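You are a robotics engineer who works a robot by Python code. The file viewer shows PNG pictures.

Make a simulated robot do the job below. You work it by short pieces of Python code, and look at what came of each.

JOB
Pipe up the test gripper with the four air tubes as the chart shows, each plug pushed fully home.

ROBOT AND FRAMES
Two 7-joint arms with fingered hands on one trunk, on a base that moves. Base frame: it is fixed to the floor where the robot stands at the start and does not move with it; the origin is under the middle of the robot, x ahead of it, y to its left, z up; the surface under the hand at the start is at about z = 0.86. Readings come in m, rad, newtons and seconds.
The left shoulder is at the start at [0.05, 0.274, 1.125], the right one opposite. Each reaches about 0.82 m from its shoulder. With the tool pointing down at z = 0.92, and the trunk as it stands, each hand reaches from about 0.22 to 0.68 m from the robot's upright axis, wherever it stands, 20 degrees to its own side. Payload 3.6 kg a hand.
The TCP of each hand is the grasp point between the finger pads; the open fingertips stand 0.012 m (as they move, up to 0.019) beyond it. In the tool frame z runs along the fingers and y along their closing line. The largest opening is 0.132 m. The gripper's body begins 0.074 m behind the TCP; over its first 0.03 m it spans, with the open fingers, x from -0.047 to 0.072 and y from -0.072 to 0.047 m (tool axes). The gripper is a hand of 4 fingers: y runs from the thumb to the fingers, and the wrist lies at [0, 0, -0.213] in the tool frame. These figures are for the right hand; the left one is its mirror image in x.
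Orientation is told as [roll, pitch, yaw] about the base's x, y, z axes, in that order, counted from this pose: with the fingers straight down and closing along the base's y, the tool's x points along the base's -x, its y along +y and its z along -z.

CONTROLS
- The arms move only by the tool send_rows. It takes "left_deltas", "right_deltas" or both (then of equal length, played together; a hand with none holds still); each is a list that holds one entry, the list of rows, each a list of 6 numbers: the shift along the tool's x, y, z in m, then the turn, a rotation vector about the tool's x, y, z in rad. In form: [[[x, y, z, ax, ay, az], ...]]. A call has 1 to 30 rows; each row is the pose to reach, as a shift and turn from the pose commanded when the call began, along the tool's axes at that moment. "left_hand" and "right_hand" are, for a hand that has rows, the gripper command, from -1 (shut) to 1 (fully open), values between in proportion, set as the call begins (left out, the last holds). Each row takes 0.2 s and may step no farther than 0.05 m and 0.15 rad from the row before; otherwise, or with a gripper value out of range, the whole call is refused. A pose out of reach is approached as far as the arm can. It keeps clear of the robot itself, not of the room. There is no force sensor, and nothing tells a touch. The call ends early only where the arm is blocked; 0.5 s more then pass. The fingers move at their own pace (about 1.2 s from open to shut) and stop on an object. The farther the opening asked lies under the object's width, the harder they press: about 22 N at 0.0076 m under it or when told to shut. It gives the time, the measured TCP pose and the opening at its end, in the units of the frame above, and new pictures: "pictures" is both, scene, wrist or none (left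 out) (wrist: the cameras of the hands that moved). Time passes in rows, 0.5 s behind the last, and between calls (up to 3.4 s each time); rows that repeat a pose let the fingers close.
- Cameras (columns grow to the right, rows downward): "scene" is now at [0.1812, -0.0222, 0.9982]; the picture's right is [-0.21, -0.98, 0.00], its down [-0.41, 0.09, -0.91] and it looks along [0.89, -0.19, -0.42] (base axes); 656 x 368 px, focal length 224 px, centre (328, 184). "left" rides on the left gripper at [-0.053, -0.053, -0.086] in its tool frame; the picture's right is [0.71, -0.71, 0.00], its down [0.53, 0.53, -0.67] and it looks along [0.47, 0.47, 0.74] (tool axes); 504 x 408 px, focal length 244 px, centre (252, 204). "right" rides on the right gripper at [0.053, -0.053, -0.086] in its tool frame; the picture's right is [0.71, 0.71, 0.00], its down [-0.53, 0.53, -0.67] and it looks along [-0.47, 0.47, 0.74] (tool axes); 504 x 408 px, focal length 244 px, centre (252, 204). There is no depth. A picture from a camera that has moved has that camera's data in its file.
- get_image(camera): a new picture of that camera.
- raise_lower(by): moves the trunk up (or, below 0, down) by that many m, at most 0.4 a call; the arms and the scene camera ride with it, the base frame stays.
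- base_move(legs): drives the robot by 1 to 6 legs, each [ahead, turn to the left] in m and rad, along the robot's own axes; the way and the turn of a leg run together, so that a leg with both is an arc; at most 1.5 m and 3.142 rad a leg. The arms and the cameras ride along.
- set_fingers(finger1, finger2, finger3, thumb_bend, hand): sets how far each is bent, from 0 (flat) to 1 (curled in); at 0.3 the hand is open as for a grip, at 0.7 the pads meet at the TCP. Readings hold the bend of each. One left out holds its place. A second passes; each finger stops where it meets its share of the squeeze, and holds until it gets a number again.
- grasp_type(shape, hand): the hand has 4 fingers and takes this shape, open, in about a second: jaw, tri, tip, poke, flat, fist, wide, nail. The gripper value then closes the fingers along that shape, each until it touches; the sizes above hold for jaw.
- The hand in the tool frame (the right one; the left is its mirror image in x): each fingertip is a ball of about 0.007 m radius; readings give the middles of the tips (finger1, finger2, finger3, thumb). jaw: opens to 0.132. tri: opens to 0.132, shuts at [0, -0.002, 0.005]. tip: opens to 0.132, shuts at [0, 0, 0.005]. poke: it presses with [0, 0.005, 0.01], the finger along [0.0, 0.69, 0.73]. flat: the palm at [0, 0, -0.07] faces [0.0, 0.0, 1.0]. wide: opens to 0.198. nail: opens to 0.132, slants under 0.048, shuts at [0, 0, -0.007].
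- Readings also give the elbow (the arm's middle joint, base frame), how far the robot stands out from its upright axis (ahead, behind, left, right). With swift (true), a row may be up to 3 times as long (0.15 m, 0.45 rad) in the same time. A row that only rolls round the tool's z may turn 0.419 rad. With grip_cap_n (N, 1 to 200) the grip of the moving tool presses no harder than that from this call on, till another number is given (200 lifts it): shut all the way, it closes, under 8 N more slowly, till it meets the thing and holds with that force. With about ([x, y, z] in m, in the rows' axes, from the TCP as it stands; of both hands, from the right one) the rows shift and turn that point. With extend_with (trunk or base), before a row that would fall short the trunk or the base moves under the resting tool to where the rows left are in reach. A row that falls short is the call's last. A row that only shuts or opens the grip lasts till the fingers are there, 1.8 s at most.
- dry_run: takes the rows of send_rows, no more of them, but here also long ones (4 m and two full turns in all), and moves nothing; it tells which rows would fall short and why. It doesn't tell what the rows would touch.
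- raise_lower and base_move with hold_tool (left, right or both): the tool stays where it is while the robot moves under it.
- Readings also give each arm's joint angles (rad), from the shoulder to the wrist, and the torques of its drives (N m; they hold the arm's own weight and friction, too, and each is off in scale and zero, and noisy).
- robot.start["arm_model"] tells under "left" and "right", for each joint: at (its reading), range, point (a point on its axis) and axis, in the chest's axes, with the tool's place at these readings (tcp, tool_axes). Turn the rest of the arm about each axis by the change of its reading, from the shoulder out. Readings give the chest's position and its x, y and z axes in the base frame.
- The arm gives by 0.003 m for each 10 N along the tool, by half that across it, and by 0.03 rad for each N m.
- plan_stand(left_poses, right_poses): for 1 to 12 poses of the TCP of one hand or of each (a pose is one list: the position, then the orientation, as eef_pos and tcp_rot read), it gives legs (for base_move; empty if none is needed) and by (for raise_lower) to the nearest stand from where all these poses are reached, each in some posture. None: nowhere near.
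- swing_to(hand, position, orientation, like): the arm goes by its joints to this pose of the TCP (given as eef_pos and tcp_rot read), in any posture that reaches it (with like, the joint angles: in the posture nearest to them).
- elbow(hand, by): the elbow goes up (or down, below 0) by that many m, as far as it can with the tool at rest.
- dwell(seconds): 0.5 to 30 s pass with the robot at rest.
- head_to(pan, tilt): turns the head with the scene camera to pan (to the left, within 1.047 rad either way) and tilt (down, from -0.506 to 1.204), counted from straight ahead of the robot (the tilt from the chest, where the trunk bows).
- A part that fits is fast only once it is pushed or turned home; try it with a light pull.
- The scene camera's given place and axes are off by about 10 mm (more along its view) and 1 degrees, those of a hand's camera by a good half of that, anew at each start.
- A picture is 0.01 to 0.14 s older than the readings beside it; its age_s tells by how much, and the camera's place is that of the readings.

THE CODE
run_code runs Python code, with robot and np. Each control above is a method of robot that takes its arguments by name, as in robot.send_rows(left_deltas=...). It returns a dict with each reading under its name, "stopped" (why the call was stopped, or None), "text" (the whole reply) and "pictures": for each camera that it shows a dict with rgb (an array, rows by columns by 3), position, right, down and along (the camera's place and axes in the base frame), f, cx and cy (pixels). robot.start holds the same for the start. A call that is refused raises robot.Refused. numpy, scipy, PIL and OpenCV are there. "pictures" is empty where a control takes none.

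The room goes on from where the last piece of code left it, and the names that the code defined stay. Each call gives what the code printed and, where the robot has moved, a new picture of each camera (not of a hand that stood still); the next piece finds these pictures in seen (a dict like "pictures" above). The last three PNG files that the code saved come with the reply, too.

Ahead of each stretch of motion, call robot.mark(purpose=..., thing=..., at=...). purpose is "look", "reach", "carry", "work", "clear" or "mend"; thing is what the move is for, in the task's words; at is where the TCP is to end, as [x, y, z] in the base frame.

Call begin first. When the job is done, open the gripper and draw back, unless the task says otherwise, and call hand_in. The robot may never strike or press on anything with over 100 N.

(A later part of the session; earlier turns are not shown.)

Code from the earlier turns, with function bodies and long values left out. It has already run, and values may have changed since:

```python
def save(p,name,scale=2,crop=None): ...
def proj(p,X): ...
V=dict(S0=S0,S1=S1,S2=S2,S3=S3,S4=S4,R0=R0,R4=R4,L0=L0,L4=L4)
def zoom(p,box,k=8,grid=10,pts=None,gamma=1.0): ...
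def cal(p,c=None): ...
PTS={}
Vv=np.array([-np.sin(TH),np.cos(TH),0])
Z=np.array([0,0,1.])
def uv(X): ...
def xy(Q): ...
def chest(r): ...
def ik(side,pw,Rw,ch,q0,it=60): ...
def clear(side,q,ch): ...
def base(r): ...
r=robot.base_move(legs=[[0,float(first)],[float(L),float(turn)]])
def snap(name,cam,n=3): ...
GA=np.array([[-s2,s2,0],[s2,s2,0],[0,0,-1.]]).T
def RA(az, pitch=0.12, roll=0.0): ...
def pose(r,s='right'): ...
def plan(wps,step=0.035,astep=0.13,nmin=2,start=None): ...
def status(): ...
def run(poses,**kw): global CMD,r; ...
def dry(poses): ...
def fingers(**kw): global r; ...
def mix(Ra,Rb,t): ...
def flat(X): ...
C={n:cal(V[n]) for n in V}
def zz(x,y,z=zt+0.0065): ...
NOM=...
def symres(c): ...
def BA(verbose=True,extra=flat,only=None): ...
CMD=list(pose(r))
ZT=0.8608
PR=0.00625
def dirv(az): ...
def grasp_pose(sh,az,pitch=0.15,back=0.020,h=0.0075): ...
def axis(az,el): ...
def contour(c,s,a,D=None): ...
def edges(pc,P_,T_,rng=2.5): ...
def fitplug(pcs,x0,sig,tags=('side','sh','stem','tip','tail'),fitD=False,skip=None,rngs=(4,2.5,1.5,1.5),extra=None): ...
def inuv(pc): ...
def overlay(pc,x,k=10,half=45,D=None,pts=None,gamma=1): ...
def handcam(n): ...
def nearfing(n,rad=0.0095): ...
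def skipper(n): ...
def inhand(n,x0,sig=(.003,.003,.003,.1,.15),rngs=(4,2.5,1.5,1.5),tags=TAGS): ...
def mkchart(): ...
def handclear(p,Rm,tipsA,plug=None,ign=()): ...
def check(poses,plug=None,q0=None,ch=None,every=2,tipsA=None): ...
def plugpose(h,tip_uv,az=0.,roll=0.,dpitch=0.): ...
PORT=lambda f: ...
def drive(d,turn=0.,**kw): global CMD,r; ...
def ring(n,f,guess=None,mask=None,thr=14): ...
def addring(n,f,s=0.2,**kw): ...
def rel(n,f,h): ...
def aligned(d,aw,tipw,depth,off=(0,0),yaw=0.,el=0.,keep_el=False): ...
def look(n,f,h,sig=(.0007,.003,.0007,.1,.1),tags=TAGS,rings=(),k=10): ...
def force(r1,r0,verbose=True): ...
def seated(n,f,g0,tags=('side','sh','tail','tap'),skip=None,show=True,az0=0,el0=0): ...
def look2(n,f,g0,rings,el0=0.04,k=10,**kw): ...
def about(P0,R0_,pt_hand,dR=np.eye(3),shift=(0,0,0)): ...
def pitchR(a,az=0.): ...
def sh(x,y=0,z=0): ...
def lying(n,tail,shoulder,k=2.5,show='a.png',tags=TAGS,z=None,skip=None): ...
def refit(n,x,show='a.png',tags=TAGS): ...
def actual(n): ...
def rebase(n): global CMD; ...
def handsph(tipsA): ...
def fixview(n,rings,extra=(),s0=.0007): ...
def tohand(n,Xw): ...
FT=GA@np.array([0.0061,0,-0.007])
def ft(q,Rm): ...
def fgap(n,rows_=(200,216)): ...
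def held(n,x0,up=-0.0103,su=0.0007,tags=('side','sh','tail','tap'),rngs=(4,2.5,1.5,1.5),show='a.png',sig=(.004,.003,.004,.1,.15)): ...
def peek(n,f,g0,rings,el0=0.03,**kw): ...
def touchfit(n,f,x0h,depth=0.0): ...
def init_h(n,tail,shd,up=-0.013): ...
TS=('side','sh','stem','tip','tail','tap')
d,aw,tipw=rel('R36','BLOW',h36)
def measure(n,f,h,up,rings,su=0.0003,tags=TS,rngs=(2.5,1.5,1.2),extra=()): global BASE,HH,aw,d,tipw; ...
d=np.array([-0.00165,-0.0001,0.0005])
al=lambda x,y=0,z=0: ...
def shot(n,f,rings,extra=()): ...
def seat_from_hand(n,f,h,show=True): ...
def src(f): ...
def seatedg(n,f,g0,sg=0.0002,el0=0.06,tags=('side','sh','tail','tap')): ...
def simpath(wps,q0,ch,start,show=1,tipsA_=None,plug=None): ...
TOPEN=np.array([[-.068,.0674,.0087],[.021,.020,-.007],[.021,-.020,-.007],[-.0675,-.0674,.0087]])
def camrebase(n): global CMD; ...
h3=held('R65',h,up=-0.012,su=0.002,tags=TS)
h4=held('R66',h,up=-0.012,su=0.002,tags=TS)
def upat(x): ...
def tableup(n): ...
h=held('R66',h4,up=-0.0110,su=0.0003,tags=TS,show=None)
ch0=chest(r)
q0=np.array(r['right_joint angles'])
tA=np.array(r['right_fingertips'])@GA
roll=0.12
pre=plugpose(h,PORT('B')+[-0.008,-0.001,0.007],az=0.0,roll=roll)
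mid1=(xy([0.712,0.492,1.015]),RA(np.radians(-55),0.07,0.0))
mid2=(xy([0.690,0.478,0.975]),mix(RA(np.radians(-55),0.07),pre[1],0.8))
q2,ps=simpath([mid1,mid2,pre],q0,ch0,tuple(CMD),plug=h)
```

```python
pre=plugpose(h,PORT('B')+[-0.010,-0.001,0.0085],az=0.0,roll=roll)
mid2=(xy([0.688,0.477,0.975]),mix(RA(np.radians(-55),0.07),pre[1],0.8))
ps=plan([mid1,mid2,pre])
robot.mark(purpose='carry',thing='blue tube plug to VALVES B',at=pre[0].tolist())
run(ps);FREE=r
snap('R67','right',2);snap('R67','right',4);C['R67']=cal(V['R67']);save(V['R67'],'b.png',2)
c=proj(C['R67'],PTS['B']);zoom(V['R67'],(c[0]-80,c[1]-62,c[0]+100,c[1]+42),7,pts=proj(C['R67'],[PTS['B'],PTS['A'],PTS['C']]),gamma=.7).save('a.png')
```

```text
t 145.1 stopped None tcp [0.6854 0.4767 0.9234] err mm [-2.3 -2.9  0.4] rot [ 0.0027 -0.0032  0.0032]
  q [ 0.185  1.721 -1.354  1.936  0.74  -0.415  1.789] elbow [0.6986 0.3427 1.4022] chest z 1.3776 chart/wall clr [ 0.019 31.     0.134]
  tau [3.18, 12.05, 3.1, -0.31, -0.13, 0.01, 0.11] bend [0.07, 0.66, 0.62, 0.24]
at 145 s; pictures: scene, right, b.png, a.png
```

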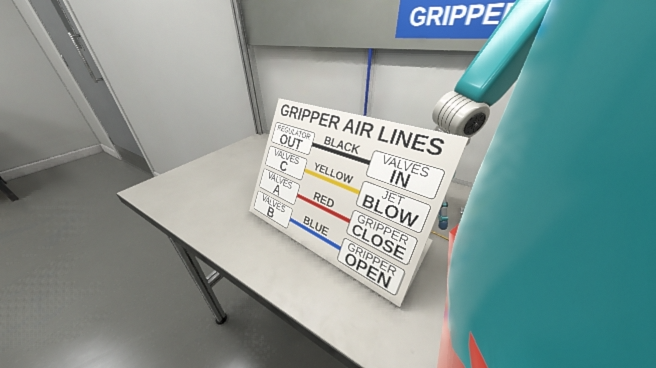

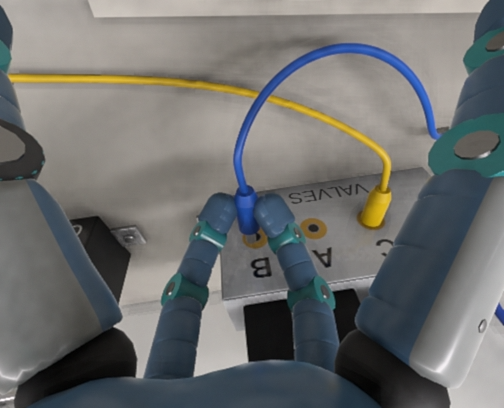

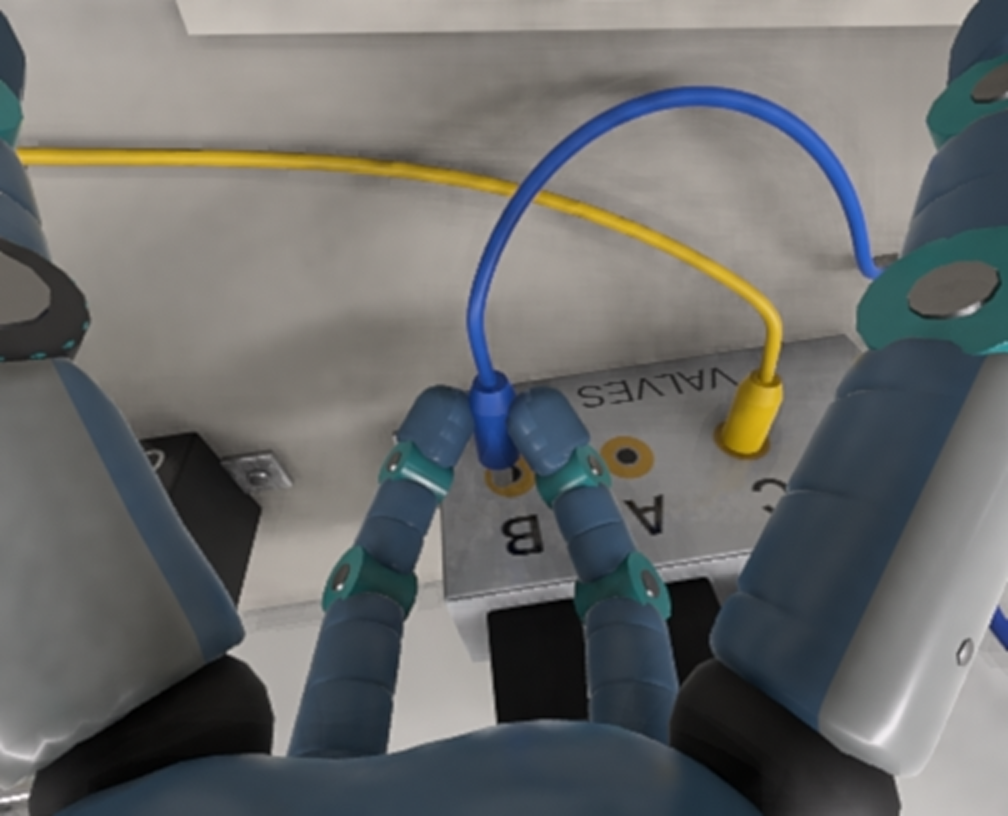

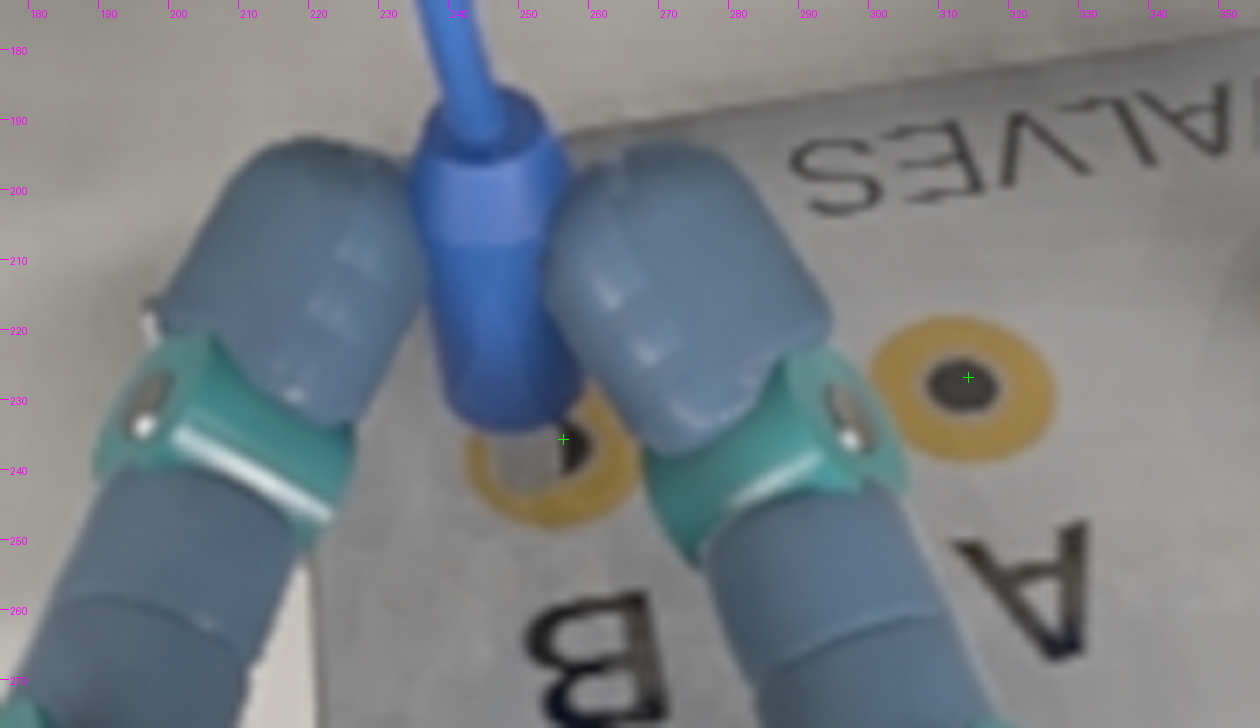

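```python
def rayaim(n,f,s,yaw=0.0,el=0.0,keep_el=False,extra=(0,0,0)):
    e=uv(PTS[f]-C[n]['position']);e=e/e[0]
    return aligned(d,aw,tipw,-s+extra[0],off=(-e[1]*s+extra[1],-e[2]*s+extra[2]),yaw=yaw,el=el,keep_el=keep_el)
def rayerr(n,f):
    e=uv(PTS[f]-C[n]['position']);e=e/e[0];print('ray',np.round(e,2),'miss at face (v,z) mm',np.round((d-e*d[0])[1:]*1e3,2))
RGB_=[('B',lambda a:35<a<190),('A',lambda a:not(150<a<215))]
h=measure('R67','B',init_h('R67',(243,196),(249.5,234.5),up=-0.011),-0.011,RGB_);rayerr('R67','B')
hl=held('R67',h,up=-0.011,su=0.02,tags=TS,show=None,sig=(.01,.003,.01,.1,.15));print(upat(hl))
```

```text
R67 B px [255.43 236.91] R 9.09 mad 0.03 n 30 off mm [-0.   -0.84  0.79]
R67 A px [313.33 228.33] R 8.85 mad 0.02 n 59 off mm [ 0.   -1.01  1.04]
view shift [ 0.66 -0.81  0.03  0.27  0.18 -0.41]
R67 shoulder mm [ 29.3   0.6 -12.4] yaw,el deg [ 3.9 -4.5] tip [ 42.2   1.5 -13.5] sd [0.3 0.1 0.3 0.5 0.4] rms 0.16 tips [[9.1, 8.8, -5.6], [11.9, -12.3, -9.9]]
tip-port mm [-11.94  -2.98   9.88] plug yaw,el deg [-1.2  1.2]
ray [ 1.    0.01 -0.71] miss at face (v,z) mm [-2.81  1.41]
R67 shoulder mm [ 30.2   0.6 -13.2] yaw,el deg [ 4.  -3.9] tip [ 43.2   1.5 -14.1] sd [2.  0.1 1.7 0.6 1.1] rms 0.18 tips [[9.1, 8.8, -5.6], [11.9, -12.3, -9.9]]
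-0.0118458878639354
at 145 s; pictures: a.png
```

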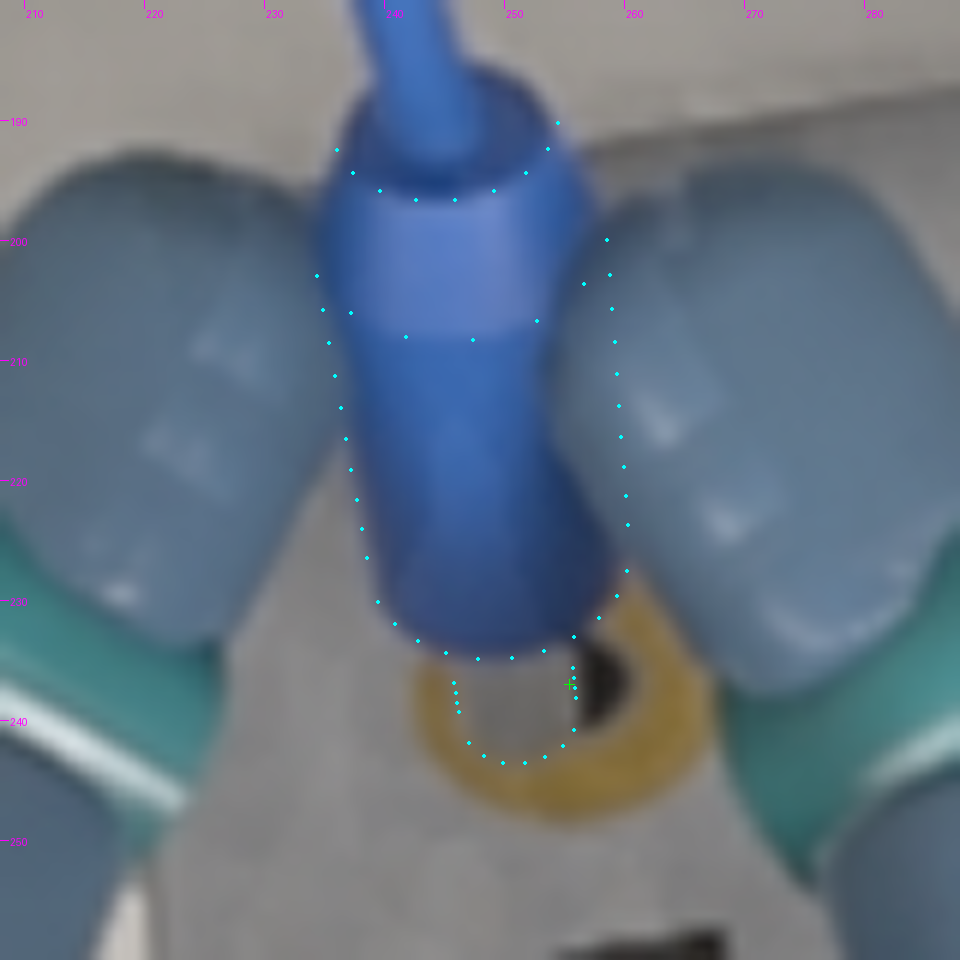

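```python
tg=rayaim('R67','B',0.0035)
print(np.round(uv(tg[0]-CMD[0])*1e3,1),handclear(*tg,tA,h))
robot.mark(purpose='work',thing='blue plug into VALVES B',at=tg[0].tolist())
run(plan([tg],step=0.005));force(r,FREE)
h=measure('R68','B',h,-0.011,RGB_);rayerr('R68','B')
```

```text
[ 8.6  2.1 -6.5] [(2.7, 'valves', 'plug'), (26.0, 'chart', 'cam'), (26.8, 'sol', 'k1')]
t 146.2 stopped None tcp [0.6938 0.4792 0.9165] err mm [-2.6 -2.4 -0.1] rot [ 0.0067 -0.0005 -0.0035]
  q [ 0.213  1.705 -1.389  1.871  0.84  -0.353  1.672] elbow [0.7016 0.3479 1.3942] chest z 1.3775 chart/wall clr [ 0.022 31.     0.131]
  tau [4.35, 13.04, 3.02, 0.0, 0.08, -0.05, 0.01] bend [0.07, 0.66, 0.62, 0.24]
force by the hand (u,v,z) N [-1.6 -1.5  5.2] resid [ 1.18 -0.02 -0.09 -0.38  0.11 -0.   -0.13]
R68 B px [251.4 240.1] R 8.95 mad 0.03 n 30 off mm [-0.   -0.32  0.07]
R68 A px [313.44 231.03] R 8.87 mad 0.03 n 59 off mm [ 0.   -0.56  0.17]
view shift [ 0.32 -0.21 -0.52  0.05  0.12 -0.2 ]
R68 shoulder mm [ 29.5   0.7 -12.3] yaw,el deg [ 3.7 -3.6] tip [ 42.4   1.6 -13.1] sd [0.4 0.1 0.3 0.7 0.4] rms 0.28 tips [[9.1, 8.8, -5.6], [11.9, -12.3, -9.9]]
tip-port mm [-3.15 -0.05  2.37] plug yaw,el deg [-0.7  0.8]
ray [ 1.    0.01 -0.73] miss at face (v,z) mm [-0.02  0.08]
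at 146 s; pictures: scene, right, a.png
```

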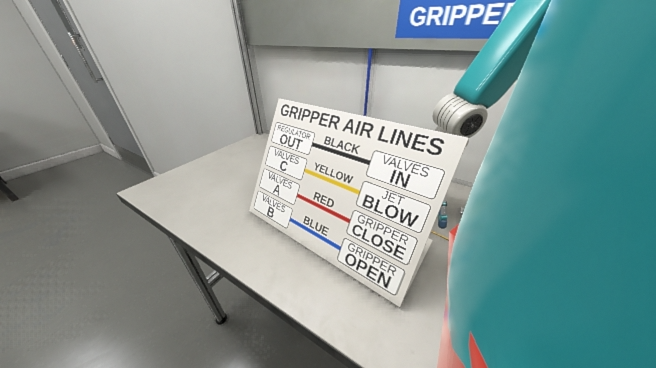

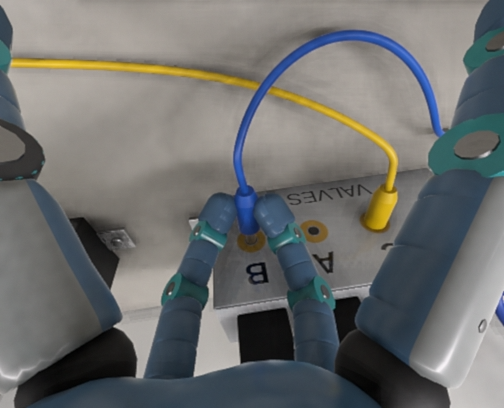

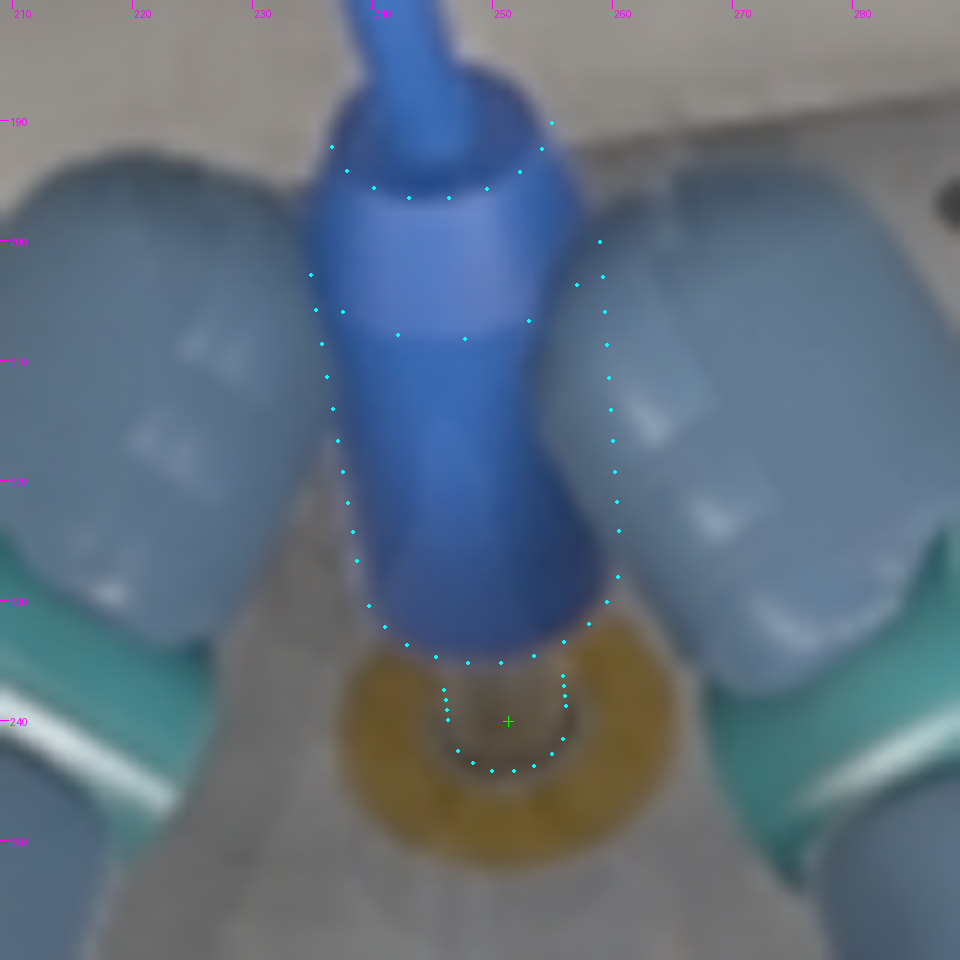

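```python
FREE=r
ps=[rayaim('R68','B',0.0015,keep_el=True,yaw=-0.01),rayaim('R68','B',0.0,keep_el=True,yaw=-0.01),rayaim('R68','B',0.0,keep_el=True,yaw=-0.01,extra=(0.0015,0,0)),rayaim('R68','B',0.0,keep_el=True,yaw=-0.01,extra=(0.003,0,0.0002))]
run(ps);force(r,FREE)
print(np.round(np.array(r['right_fingertips'])[1:3]@GA*1e3,1).tolist())
hp=h.copy()
h=measure('R69','B',h,-0.011,RGB_,tags=('side','sh','tail','tap'))
```

```text
t 147.2 stopped None tcp [0.6999 0.4803 0.9142] err mm [-2.7 -1.2 -0.2] rot [ 0.0067 -0.0004 -0.006 ]
  q [ 0.222  1.698 -1.403  1.845  0.876 -0.335  1.634] elbow [0.7036 0.3452 1.3945] chest z 1.3776 chart/wall clr [ 0.025 31.     0.13 ]
  tau [4.0, 14.08, 3.0, -1.18, -0.09, -0.2, 0.0] bend [0.07, 0.66, 0.62, 0.24]
force by the hand (u,v,z) N [ 2.2  0.8 -1.4] resid [-0.54  0.48 -0.19 -0.11 -0.01  0.03  0.01]
[[9.1, 8.8, -5.6], [11.9, -11.3, -9.8]]
R69 B px [250.03 238.56] R 8.92 mad 0.03 n 30 off mm [-0.   -0.4   1.08]
R69 A px [314.42 229.21] R 8.83 mad 0.02 n 59 off mm [-0.   -0.81  1.24]
view shift [ 0.27 -0.99 -0.41  0.29  0.08 -0.34]
R69 shoulder mm [ 29.1  -0.1 -11.5] yaw,el deg [ 2.  -1.7] tip [ 42.1   0.3 -11.9] sd [0.3 0.2 0.3 1.  0.5] rms 0.12 tips [[9.1, 8.8, -5.6], [11.9, -11.3, -9.8]]
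tip-port mm [ 1.6  -0.66  0.76] plug yaw,el deg [-2.6  2.3]
at 147 s; pictures: scene, right, a.png
```

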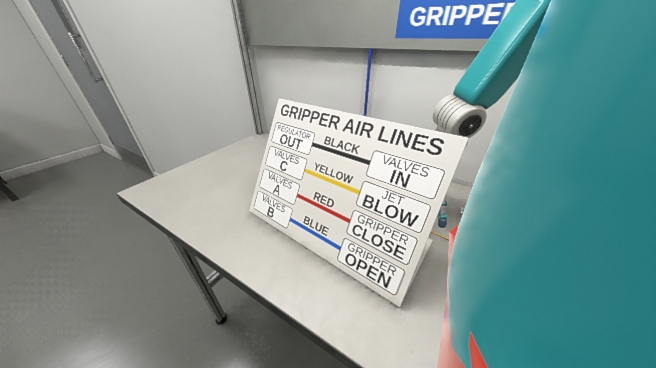

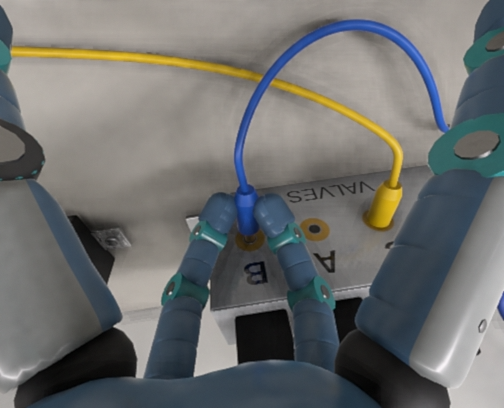

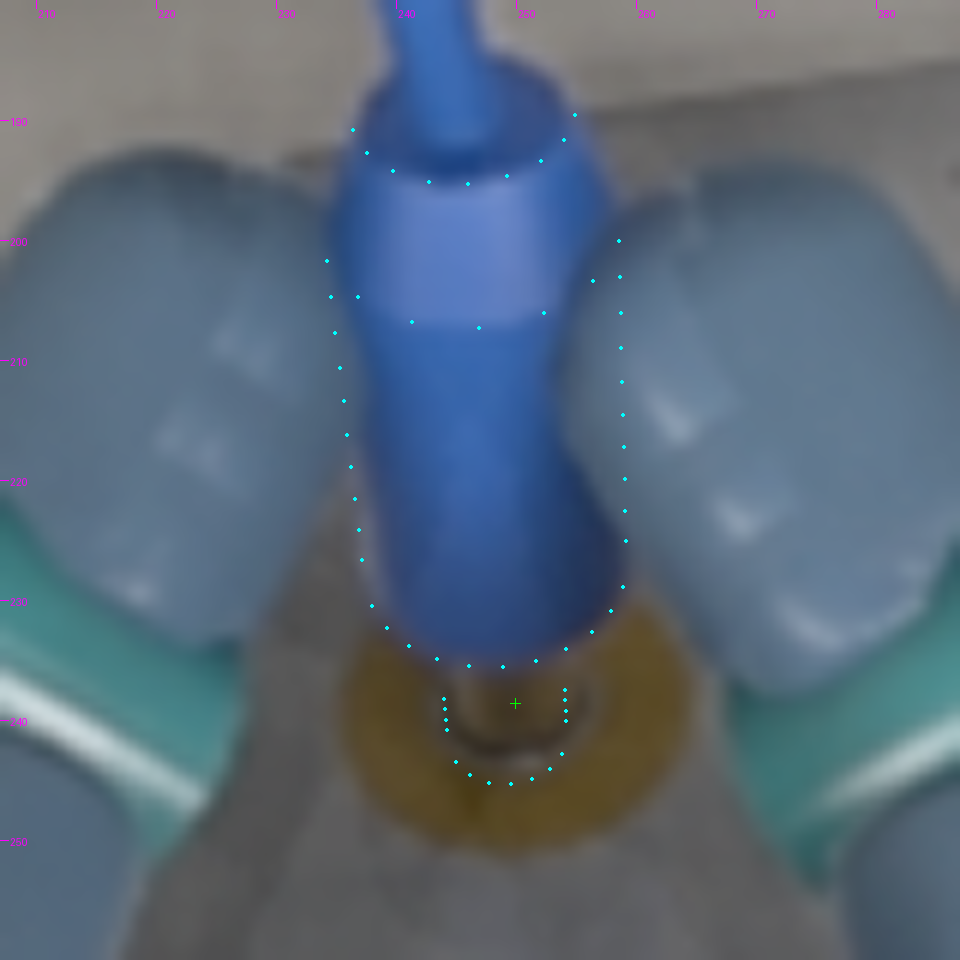

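```python
B0=[CMD[0].copy(),CMD[1].copy()]
run([sh(0.0025,-0.0005,0.0006),sh(0.005,-0.0009,0.001)]);force(r,FREE)
print(np.round(np.array(r['right_fingertips'])[1:3]@GA*1e3,1).tolist())
x=peek('R70','B',0.007,RGB_,el0=0.02)
```

```text
t 147.9 stopped None tcp [0.7039 0.4797 0.915 ] err mm [-3.7 -0.9 -0.4] rot [ 0.0077  0.0044 -0.0049]
  q [ 0.229  1.702 -1.415  1.833  0.908 -0.319  1.602] elbow [0.7004 0.3458 1.397 ] chest z 1.379 chart/wall clr [ 0.028 31.     0.129]
  tau [3.71, 16.76, 2.89, -3.49, -0.3, -0.71, -0.02] bend [0.07, 0.66, 0.62, 0.24]
force by the hand (u,v,z) N [ 6.1  1.1 -0.8] resid [-0.9   1.01 -0.38 -0.41  0.01  0.07  0.01]
[[9.1, 8.8, -5.6], [10.9, -10.7, -9.6]]
R70 B px [250.69 234.37] R 9.03 mad 0.04 n 30 off mm [ 0.    0.46 -0.2 ]
R70 A px [315.9  224.97] R 8.87 mad 0.03 n 59 off mm [ 0.    0.32 -0.09]
view shift [-0.39  0.13 -0.41 -0.04 -0.11 -0.18]
R70 B gap mm 8.2 yaw,el [-0.2  1.8] sd [0.6 0.2 0.3 1.  0.8] rms 0.16 fingertips on plug (axial,lat,up) [[-19.5, 9.1, 7.5], [-18.9, -9.8, 1.1]]
at 148 s; pictures: scene, right, a.png
```

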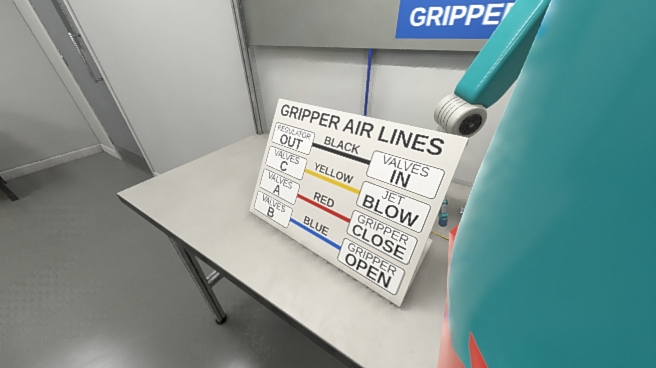

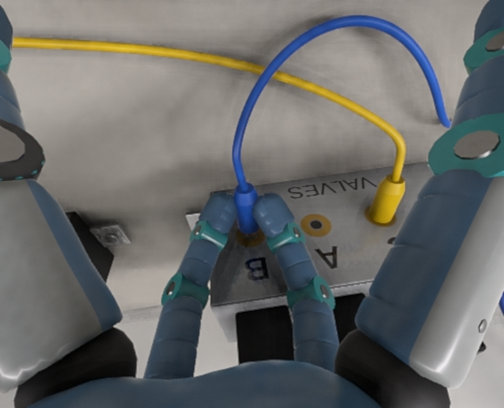

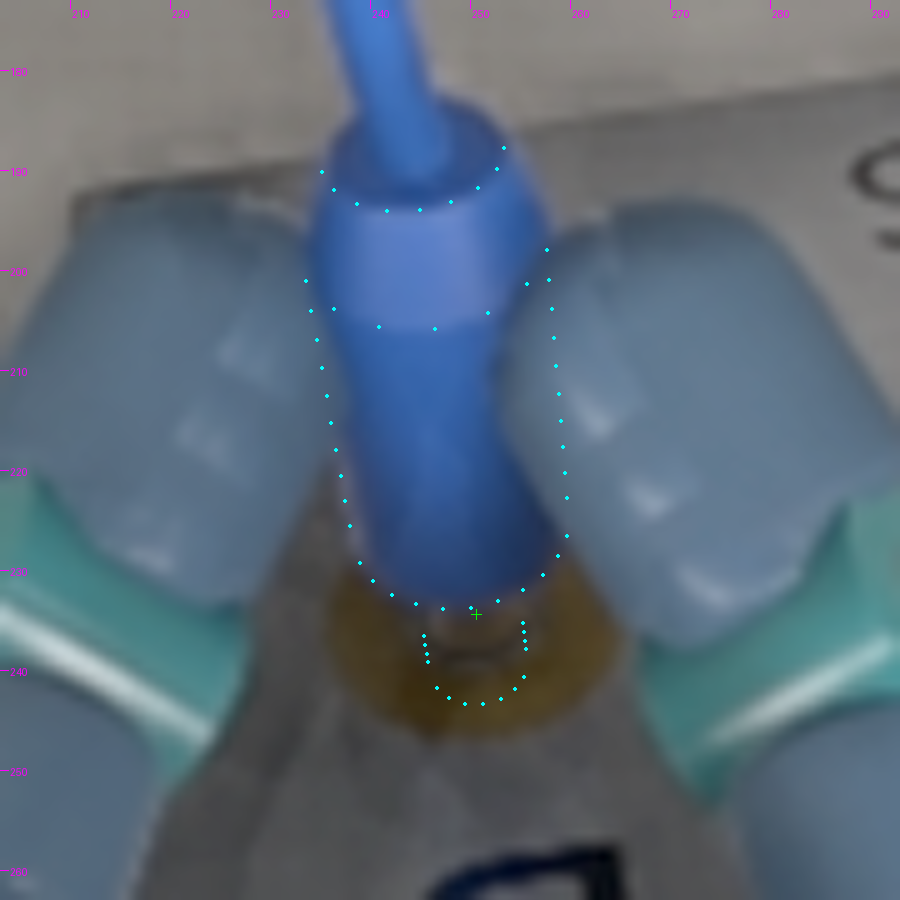

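```python
run([sh(0.002,-0.0009,0.001)])
fingers(finger2=0.60,finger3=0.60)
snap('R71','right',3)
x=peek('R71','B',0.008,RGB_,el0=0.04);force(r,FREE)
```

```text
t 148.6 stopped None tcp [0.7027 0.4797 0.9152] err mm [-1.9 -1.  -0.2] rot [ 0.0046  0.0004 -0.0049]
  q [ 0.222  1.702 -1.407  1.84   0.888 -0.326  1.621] elbow [0.7022 0.347  1.3932] chest z 1.3789 chart/wall clr [ 0.027 31.     0.129]
  tau [3.38, 13.78, 3.33, -1.53, -0.19, -0.29, 0.08] bend [0.07, 0.66, 0.62, 0.24]
None [0.07, 0.6, 0.6, 0.24] tips(n,l,up) mm [[-68.0, 67.4, 8.7], [16.4, 17.0, -5.5], [16.6, -15.6, -6.1], [-67.5, -67.4, 8.7]]
R71 B px [251.72 234.15] R 9.04 mad 0.06 n 30 off mm [ 0.   -0.37  0.2 ]
R71 A px [316.82 224.83] R 8.81 mad 0.03 n 59 off mm [-0.   -0.76  0.36]
view shift [ 0.36 -0.35 -0.79  0.09  0.14 -0.31]
R71 B gap mm 9.6 yaw,el [-0.9  1.3] sd [0.9 0.1 0.5 0.5 2.7] rms 0.19 fingertips on plug (axial,lat,up) [[-10.5, 15.6, 8.7], [-12.3, -16.6, 3.9]]
force by the hand (u,v,z) N [ 1.6  0.9 -2. ] resid [-0.87  0.29  0.06 -0.04 -0.04  0.03  0.1 ]
at 150 s; pictures: scene, a.png
```

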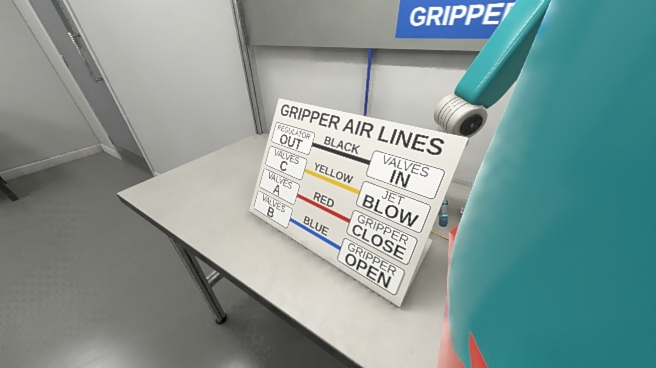

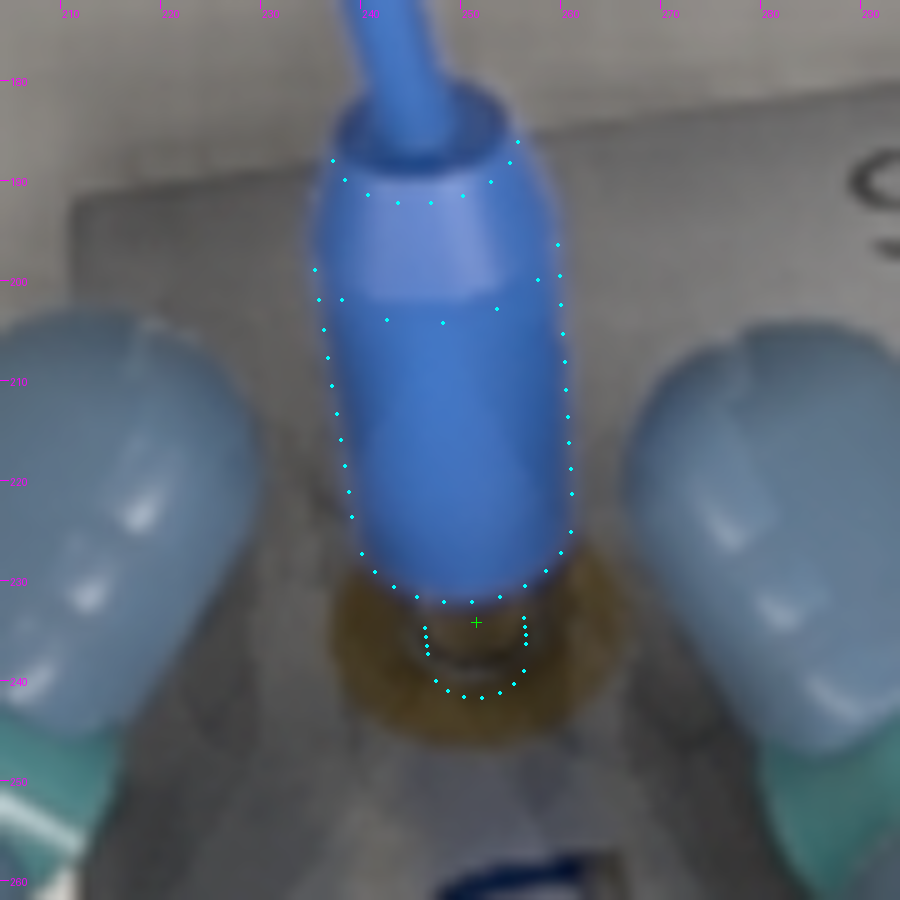

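```python
x=seatedg('R71','B',0.0084,sg=0.0006,el0=0.10)
overlay(inuv(C['R71']),x,10,45,pts=proj(C['R71'],[PTS['B']]),gamma=.7).save('b.png')
def handpose_from_view(n):
    """hand pose in the corrected view's frame"""
    pc=C[n];hc=handcam(n);M=np.stack([pc[k] for k in('right','down','along')],1)@np.stack([hc[k] for k in('right','down','along')],1).T
    return pc['position']-M@hc['position'],M@GA.T
def viewrebase(n):
    global CMD
    p,Rm=handpose_from_view(n);print('cmd - view mm',np.round(uv(CMD[0]-p)*1e3,1));CMD=[p,CMD[1]]
def behind(x,Rp,back=0.0365,up=0.0005):
    a=axis(*x[3:]);return ft(x[:3]-back*a+[0,0,up],Rp)
viewrebase('R71')
Rp=RA(0.0,0.09,0.08)
tgt=behind(x,Rp);print(uv(tgt[0]),np.round(uv(tgt[0]-CMD[0])*1e3,1))
ps=plan([(CMD[0]+xy([-0.009,-0.001,-0.001]),mix(CMD[1],Rp,.4)),tgt],step=0.009,astep=0.07)
tp=np.array(r['right_fingertips'])@GA
for p,Rm in [tuple(CMD)]+ps:
    t=uv(p+tp[1:3]@(Rm@GA).T)-x[:3];print(np.round(t*1e3,1).tolist())
check(ps,every=1)
```

```text
R71 gap 8.4 [-1.3  5.8] rms 0.15 tips [[-11.1, 15.5, 10.2], [-13.0, -16.7, 5.5]] tips-port [-21.2  -0.3   5.8]
cmd - view mm [1.2 1.1 0.6]
[0.6901 0.4802 0.9069] [-13.3   0.6  -7.9]
[[-11.8, 15.8, 9.0], [-13.8, -16.4, 4.3]]
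[[-18.4, 15.4, 8.4], [-19.8, -16.9, 4.1]]
[[-23.0, 15.6, 6.6], [-23.7, -16.8, 2.8]]
[[-26.2, 17.5, 0.6], [-25.9, -14.9, -2.6]]
0  [ 0.24  1.69 -1.41  1.85  0.89 -0.37  1.6 ] [0.7  0.35 1.39] arm 25(31) [(7.4, 'valves', 'k1'), (18.7, 'sol', 'k1')]
1  [ 0.24  1.68 -1.41  1.86  0.88 -0.39  1.59] [0.7  0.35 1.39] arm 22(31) [(11.2, 'valves', 'k1'), (23.8, 'sol', 'k1')]
2  [ 0.26  1.66 -1.42  1.85  0.89 -0.43  1.55] [0.7  0.35 1.38] arm 19(31) [(13.6, 'valves', 'k2'), (22.4, 'chart', 'cam')]
at 150 s; pictures: b.png
```

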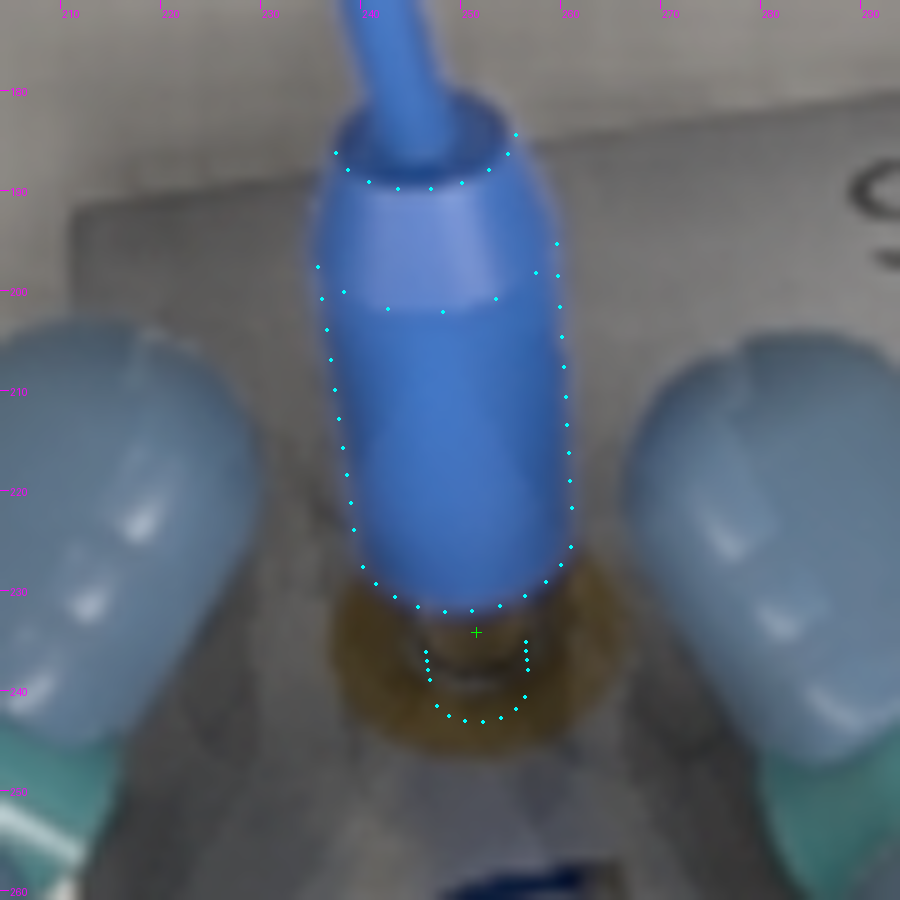

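```python
tgt=behind(x,Rp,back=0.0375,up=0.0003)
ps=plan([(CMD[0]+xy([-0.009,-0.001,-0.001]),mix(CMD[1],Rp,.4)),tgt],step=0.009,astep=0.07)
run(ps);FREE=r
def ftrel(n,x):
    p,Rm=handpose_from_view(n);a=axis(*x[3:]);e2=np.cross([0,0,1],a);e2/=np.linalg.norm(e2);e3=np.cross(a,e2)
    o=(uv(p+Rm@FT)-x[:3])@np.array([a,e2,e3]).T;print('closed tip on plug (axial,lat,up)',np.round(o*1e3,1));return o
snap('R72','right',4);C['R72']=cal(V['R72']);fixview('R72',RGB_)
x=seatedg('R72','B',0.0084,sg=0.0004,el0=0.10);ftrel('R72',x)
overlay(inuv(C['R72']),x,10,45,pts=proj(C['R72'],[PTS['B']]),gamma=.7).save('a.png')
```

```text
t 150.9 stopped None tcp [0.6896 0.48   0.9071] err mm [ 0.5 -0.2  0.5] rot [0.004  0.0056 0.0004]
  q [ 0.253  1.669 -1.414  1.859  0.89  -0.417  1.557] elbow [0.6995 0.3542 1.385 ] chest z 1.3785 chart/wall clr [ 0.021 31.     0.133]
  tau [4.03, 12.59, 3.37, 0.05, 0.05, 0.02, 0.09] bend [0.07, 0.6, 0.6, 0.24]
R72 B px [245.93 257.2 ] R 9.01 mad 0.03 n 30 off mm [-0.    0.46  0.42]
R72 A px [308.91 253.01] R 9.02 mad 0.08 n 15 off mm [0.   0.44 0.36]
view shift [-0.46 -0.27  0.13  0.09 -0.13  0.13]
R72 gap 8.4 [-0.9  5.2] rms 0.17 tips [[-27.6, 17.8, 5.0], [-28.1, -15.0, 1.7]] tips-port [-36.4   1.9  -0.1]
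closed tip on plug (axial,lat,up) [-37.7   1.4   1.3]
at 151 s; pictures: scene, right, a.png
```

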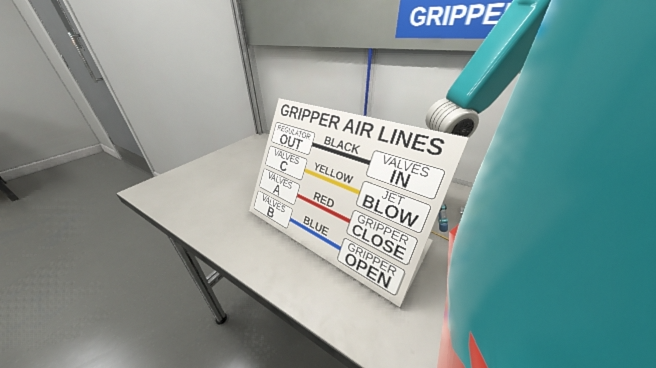

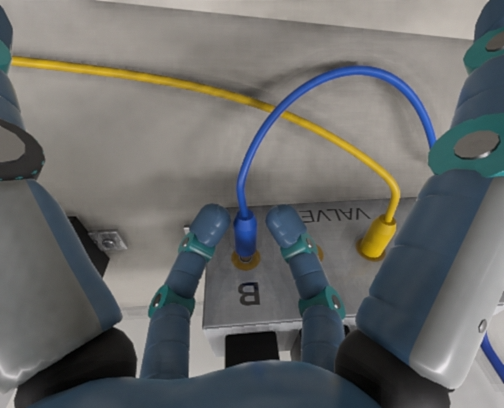

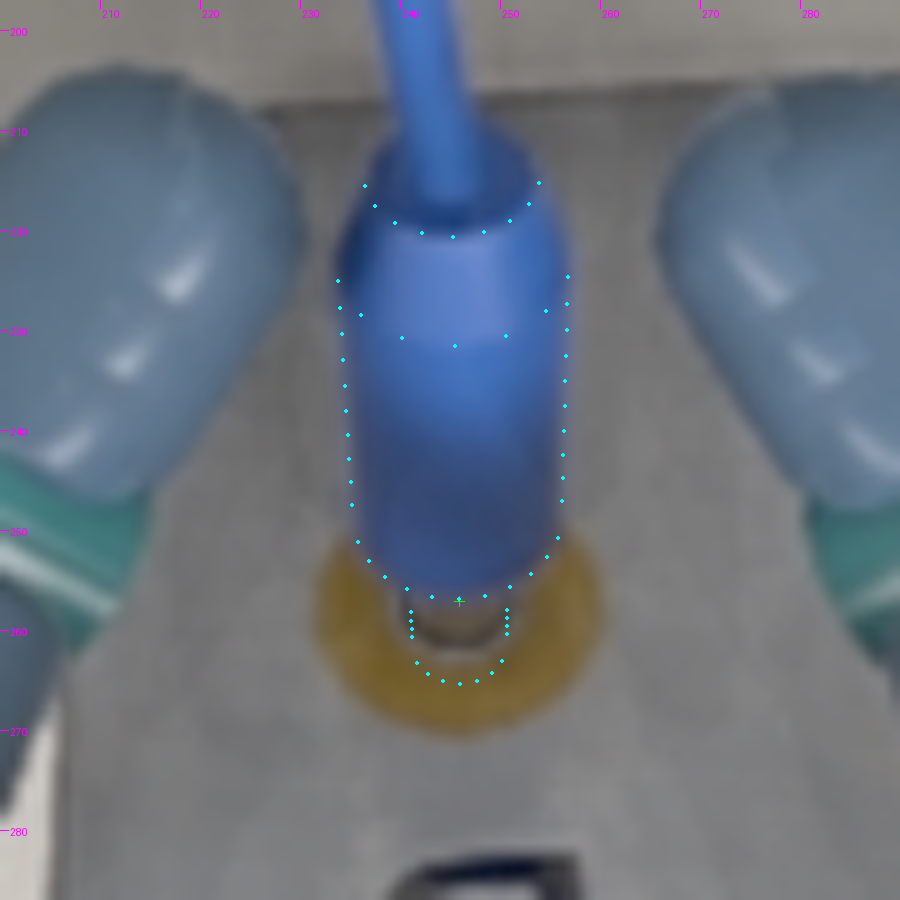

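```python
B0=[CMD[0].copy(),CMD[1].copy()]
run([sh(0,-0.0017,-0.0008)])
fingers(finger2=0.70,finger3=0.70)
snap('R73','right',3);snap('R73','right',3);C['R73']=cal(V['R73']);RB1=[('B',lambda a:20<a<170)];fixview('R73',RB1)
x=seatedg('R73','B',0.0084,sg=0.0004,el0=0.09)
overlay(inuv(C['R73']),x,10,45,pts=proj(C['R73'],[PTS['B']]),gamma=.7).save('a.png')
```

```text
t 151.6 stopped None tcp [0.6896 0.4784 0.9077] err mm [ 0.5 -0.1  1.9] rot [0.004  0.0056 0.0004]
  q [ 0.244  1.669 -1.412  1.861  0.876 -0.412  1.569] elbow [0.6992 0.3544 1.3885] chest z 1.3786 chart/wall clr [ 0.023 31.     0.133]
  tau [3.44, 13.1, 3.36, 0.36, -0.13, 0.1, 0.06] bend [0.07, 0.6, 0.6, 0.24]
None [0.07, 0.67, 0.67, 0.24] tips(n,l,up) mm [[-68.0, 67.4, 8.7], [8.0, 8.3, -6.9], [6.5, -7.2, -6.8], [-67.5, -67.4, 8.7]]
R73 B px [250.81 257.43] R 9.02 mad 0.03 n 30 off mm [ 0.    1.73 -0.09]
view shift [-1.61  0.18 -0.06 -0.06 -0.5   0.11]
R73 gap 8.5 [-0.7  6.6] rms 0.17 tips [[-34.7, 6.8, 1.9], [-36.1, -8.6, 0.8]] tips-port [-43.8  -0.4  -3.8]
at 153 s; pictures: scene, right, a.png
```

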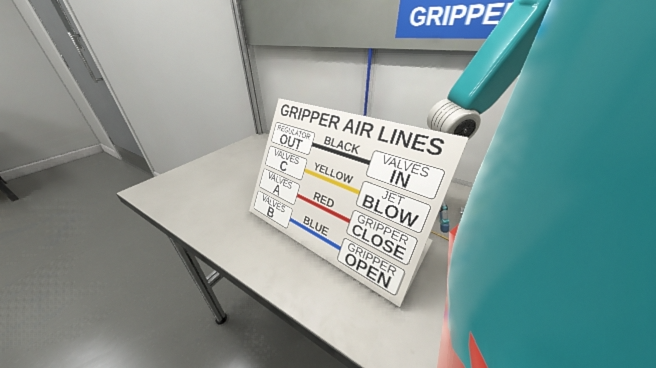

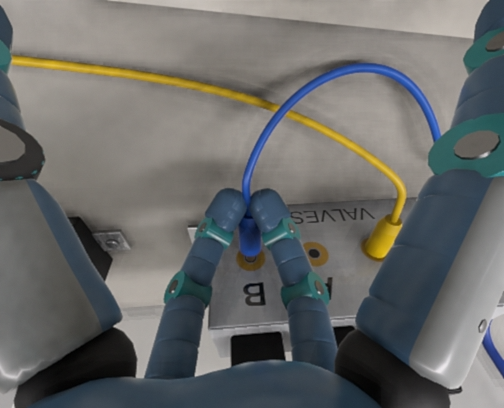

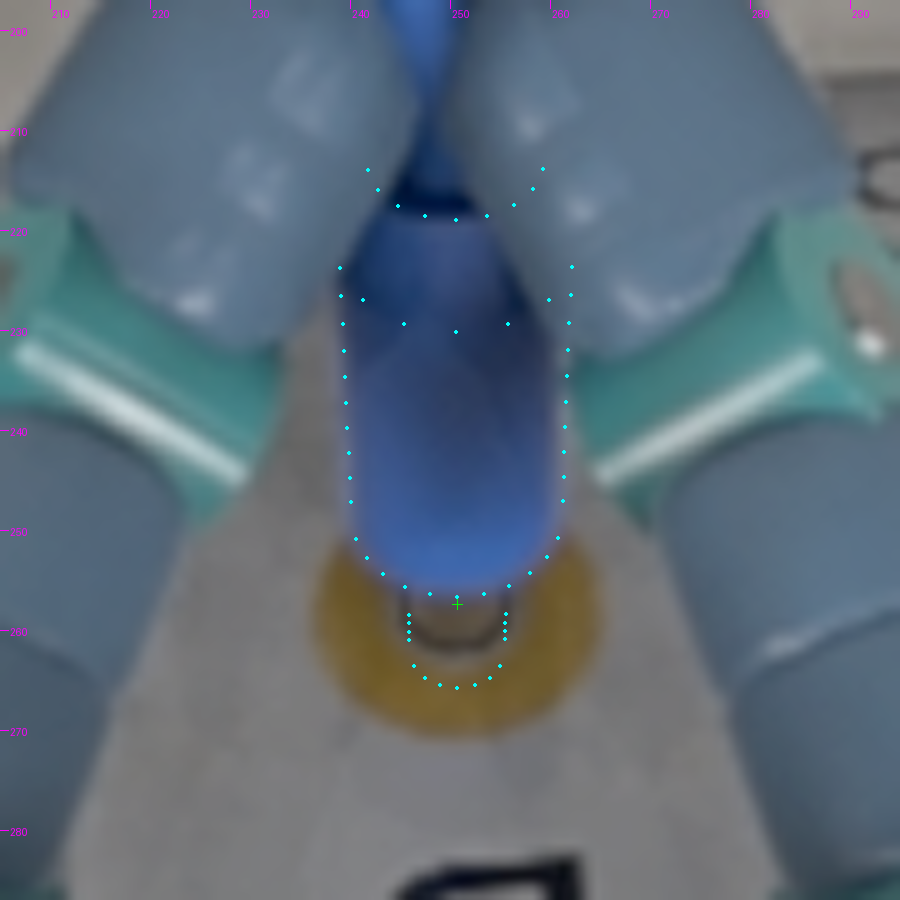

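```python
B0=[CMD[0].copy(),CMD[1].copy()];FREE=r
run([sh(0.0015,0,0.002),sh(0.004,0.0002,0.004),sh(0.007,0.0002,0.0048),sh(0.0105,0,0.005),sh(0.014,-0.0002,0.005),sh(0.0175,-0.0005,0.005),sh(0.021,-0.0008,0.005),sh(0.0235,-0.001,0.005)])
force(r,FREE)
x=peek('R74','B',0.001,RB1,el0=0.0)
```

```text
t 155.4 stopped None tcp [0.7006 0.4783 0.9102] err mm [-12.    0.8  -0.6] rot [0.0062 0.0177 0.0034]
  q [ 0.271  1.682 -1.447  1.813  1.009 -0.356  1.429] elbow [0.7034 0.3513 1.3915] chest z 1.3792 chart/wall clr [ 0.03 31.    0.13]
  tau [2.99, 21.27, 1.92, -8.53, -0.86, -1.86, 0.06] bend [0.07, 0.69, 0.69, 0.24]
force by the hand (u,v,z) N [17.5  0.8 -4.2] resid [-0.44  1.11 -0.52 -0.47  0.03  0.08  0.06]
R74 B px [245.62 239.61] R 9.00 mad 0.07 n 5 off mm [ 0.   -1.37 -1.48]
view shift [ 1.38  1.04 -0.09 -0.31  0.41 -0.07]
R74 B gap mm -3.1 yaw,el [0.8 2.7] sd [0.5 0.2 0.3 3.8 0.8] rms 0.19 fingertips on plug (axial,lat,up) [[-36.4, 6.6, 3.7], [-36.3, -5.7, 3.3]]
at 155 s; pictures: scene, right, a.png
```

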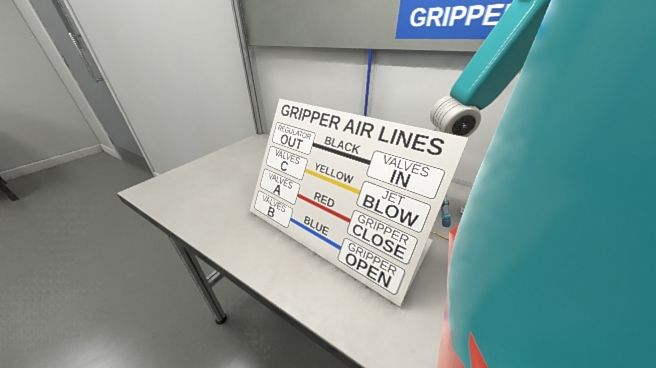

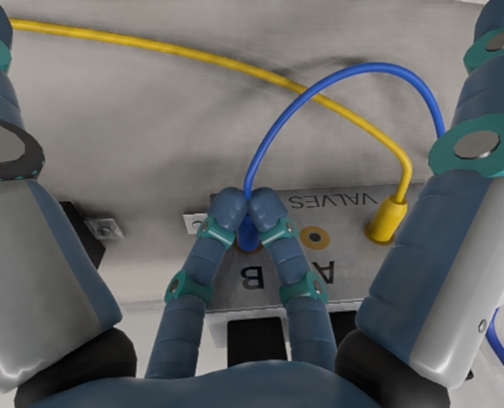

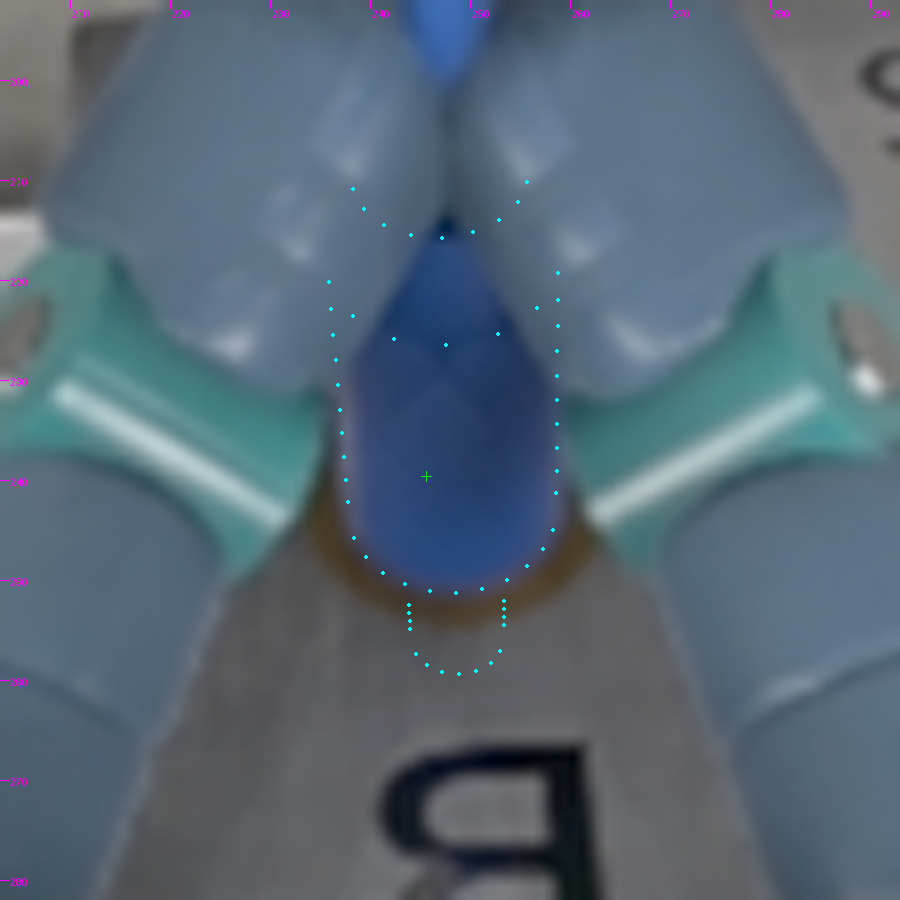

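```python
C['R74']=cal(V['R74']);fixview('R74',[('A',lambda a:not(120<a<240))])
x=seated('R74','B',0.0005,el0=0.0)
try: ring('R74','B',mask=lambda a:20<a<160,thr=5)
except Exception as e: print(e)
print(proj(C['R74'],PTS['B']))
overlay(inuv(C['R74']),x,10,45,pts=proj(C['R74'],[PTS['B']+0.009*(np.cos(t)*Vv+np.sin(t)*Z) for t in (0.5,1.57,2.6)]),gamma=.6).save('a.png')
```

```text
R74 A px [314.7  237.44] R 8.92 mad 0.02 n 48 off mm [-0.    0.51 -0.03]
view shift [-0.44  0.07  0.1  -0.02 -0.14  0.02]
R74 B gap mm -1.2 yaw,el [1.  2.2] sd [0.5 0.2 0.3 3.6 0.9] rms 0.17 fingertips on plug (axial,lat,up) [[-35.1, 6.5, 2.4], [-35.1, -5.8, 2.1]]
R74 B px [248.31 242.27] R 9.05 mad 0.08 n 27 off mm [-0.    0.11  0.56]
[248.845  241.4181]
at 155 s; pictures: a.png
```

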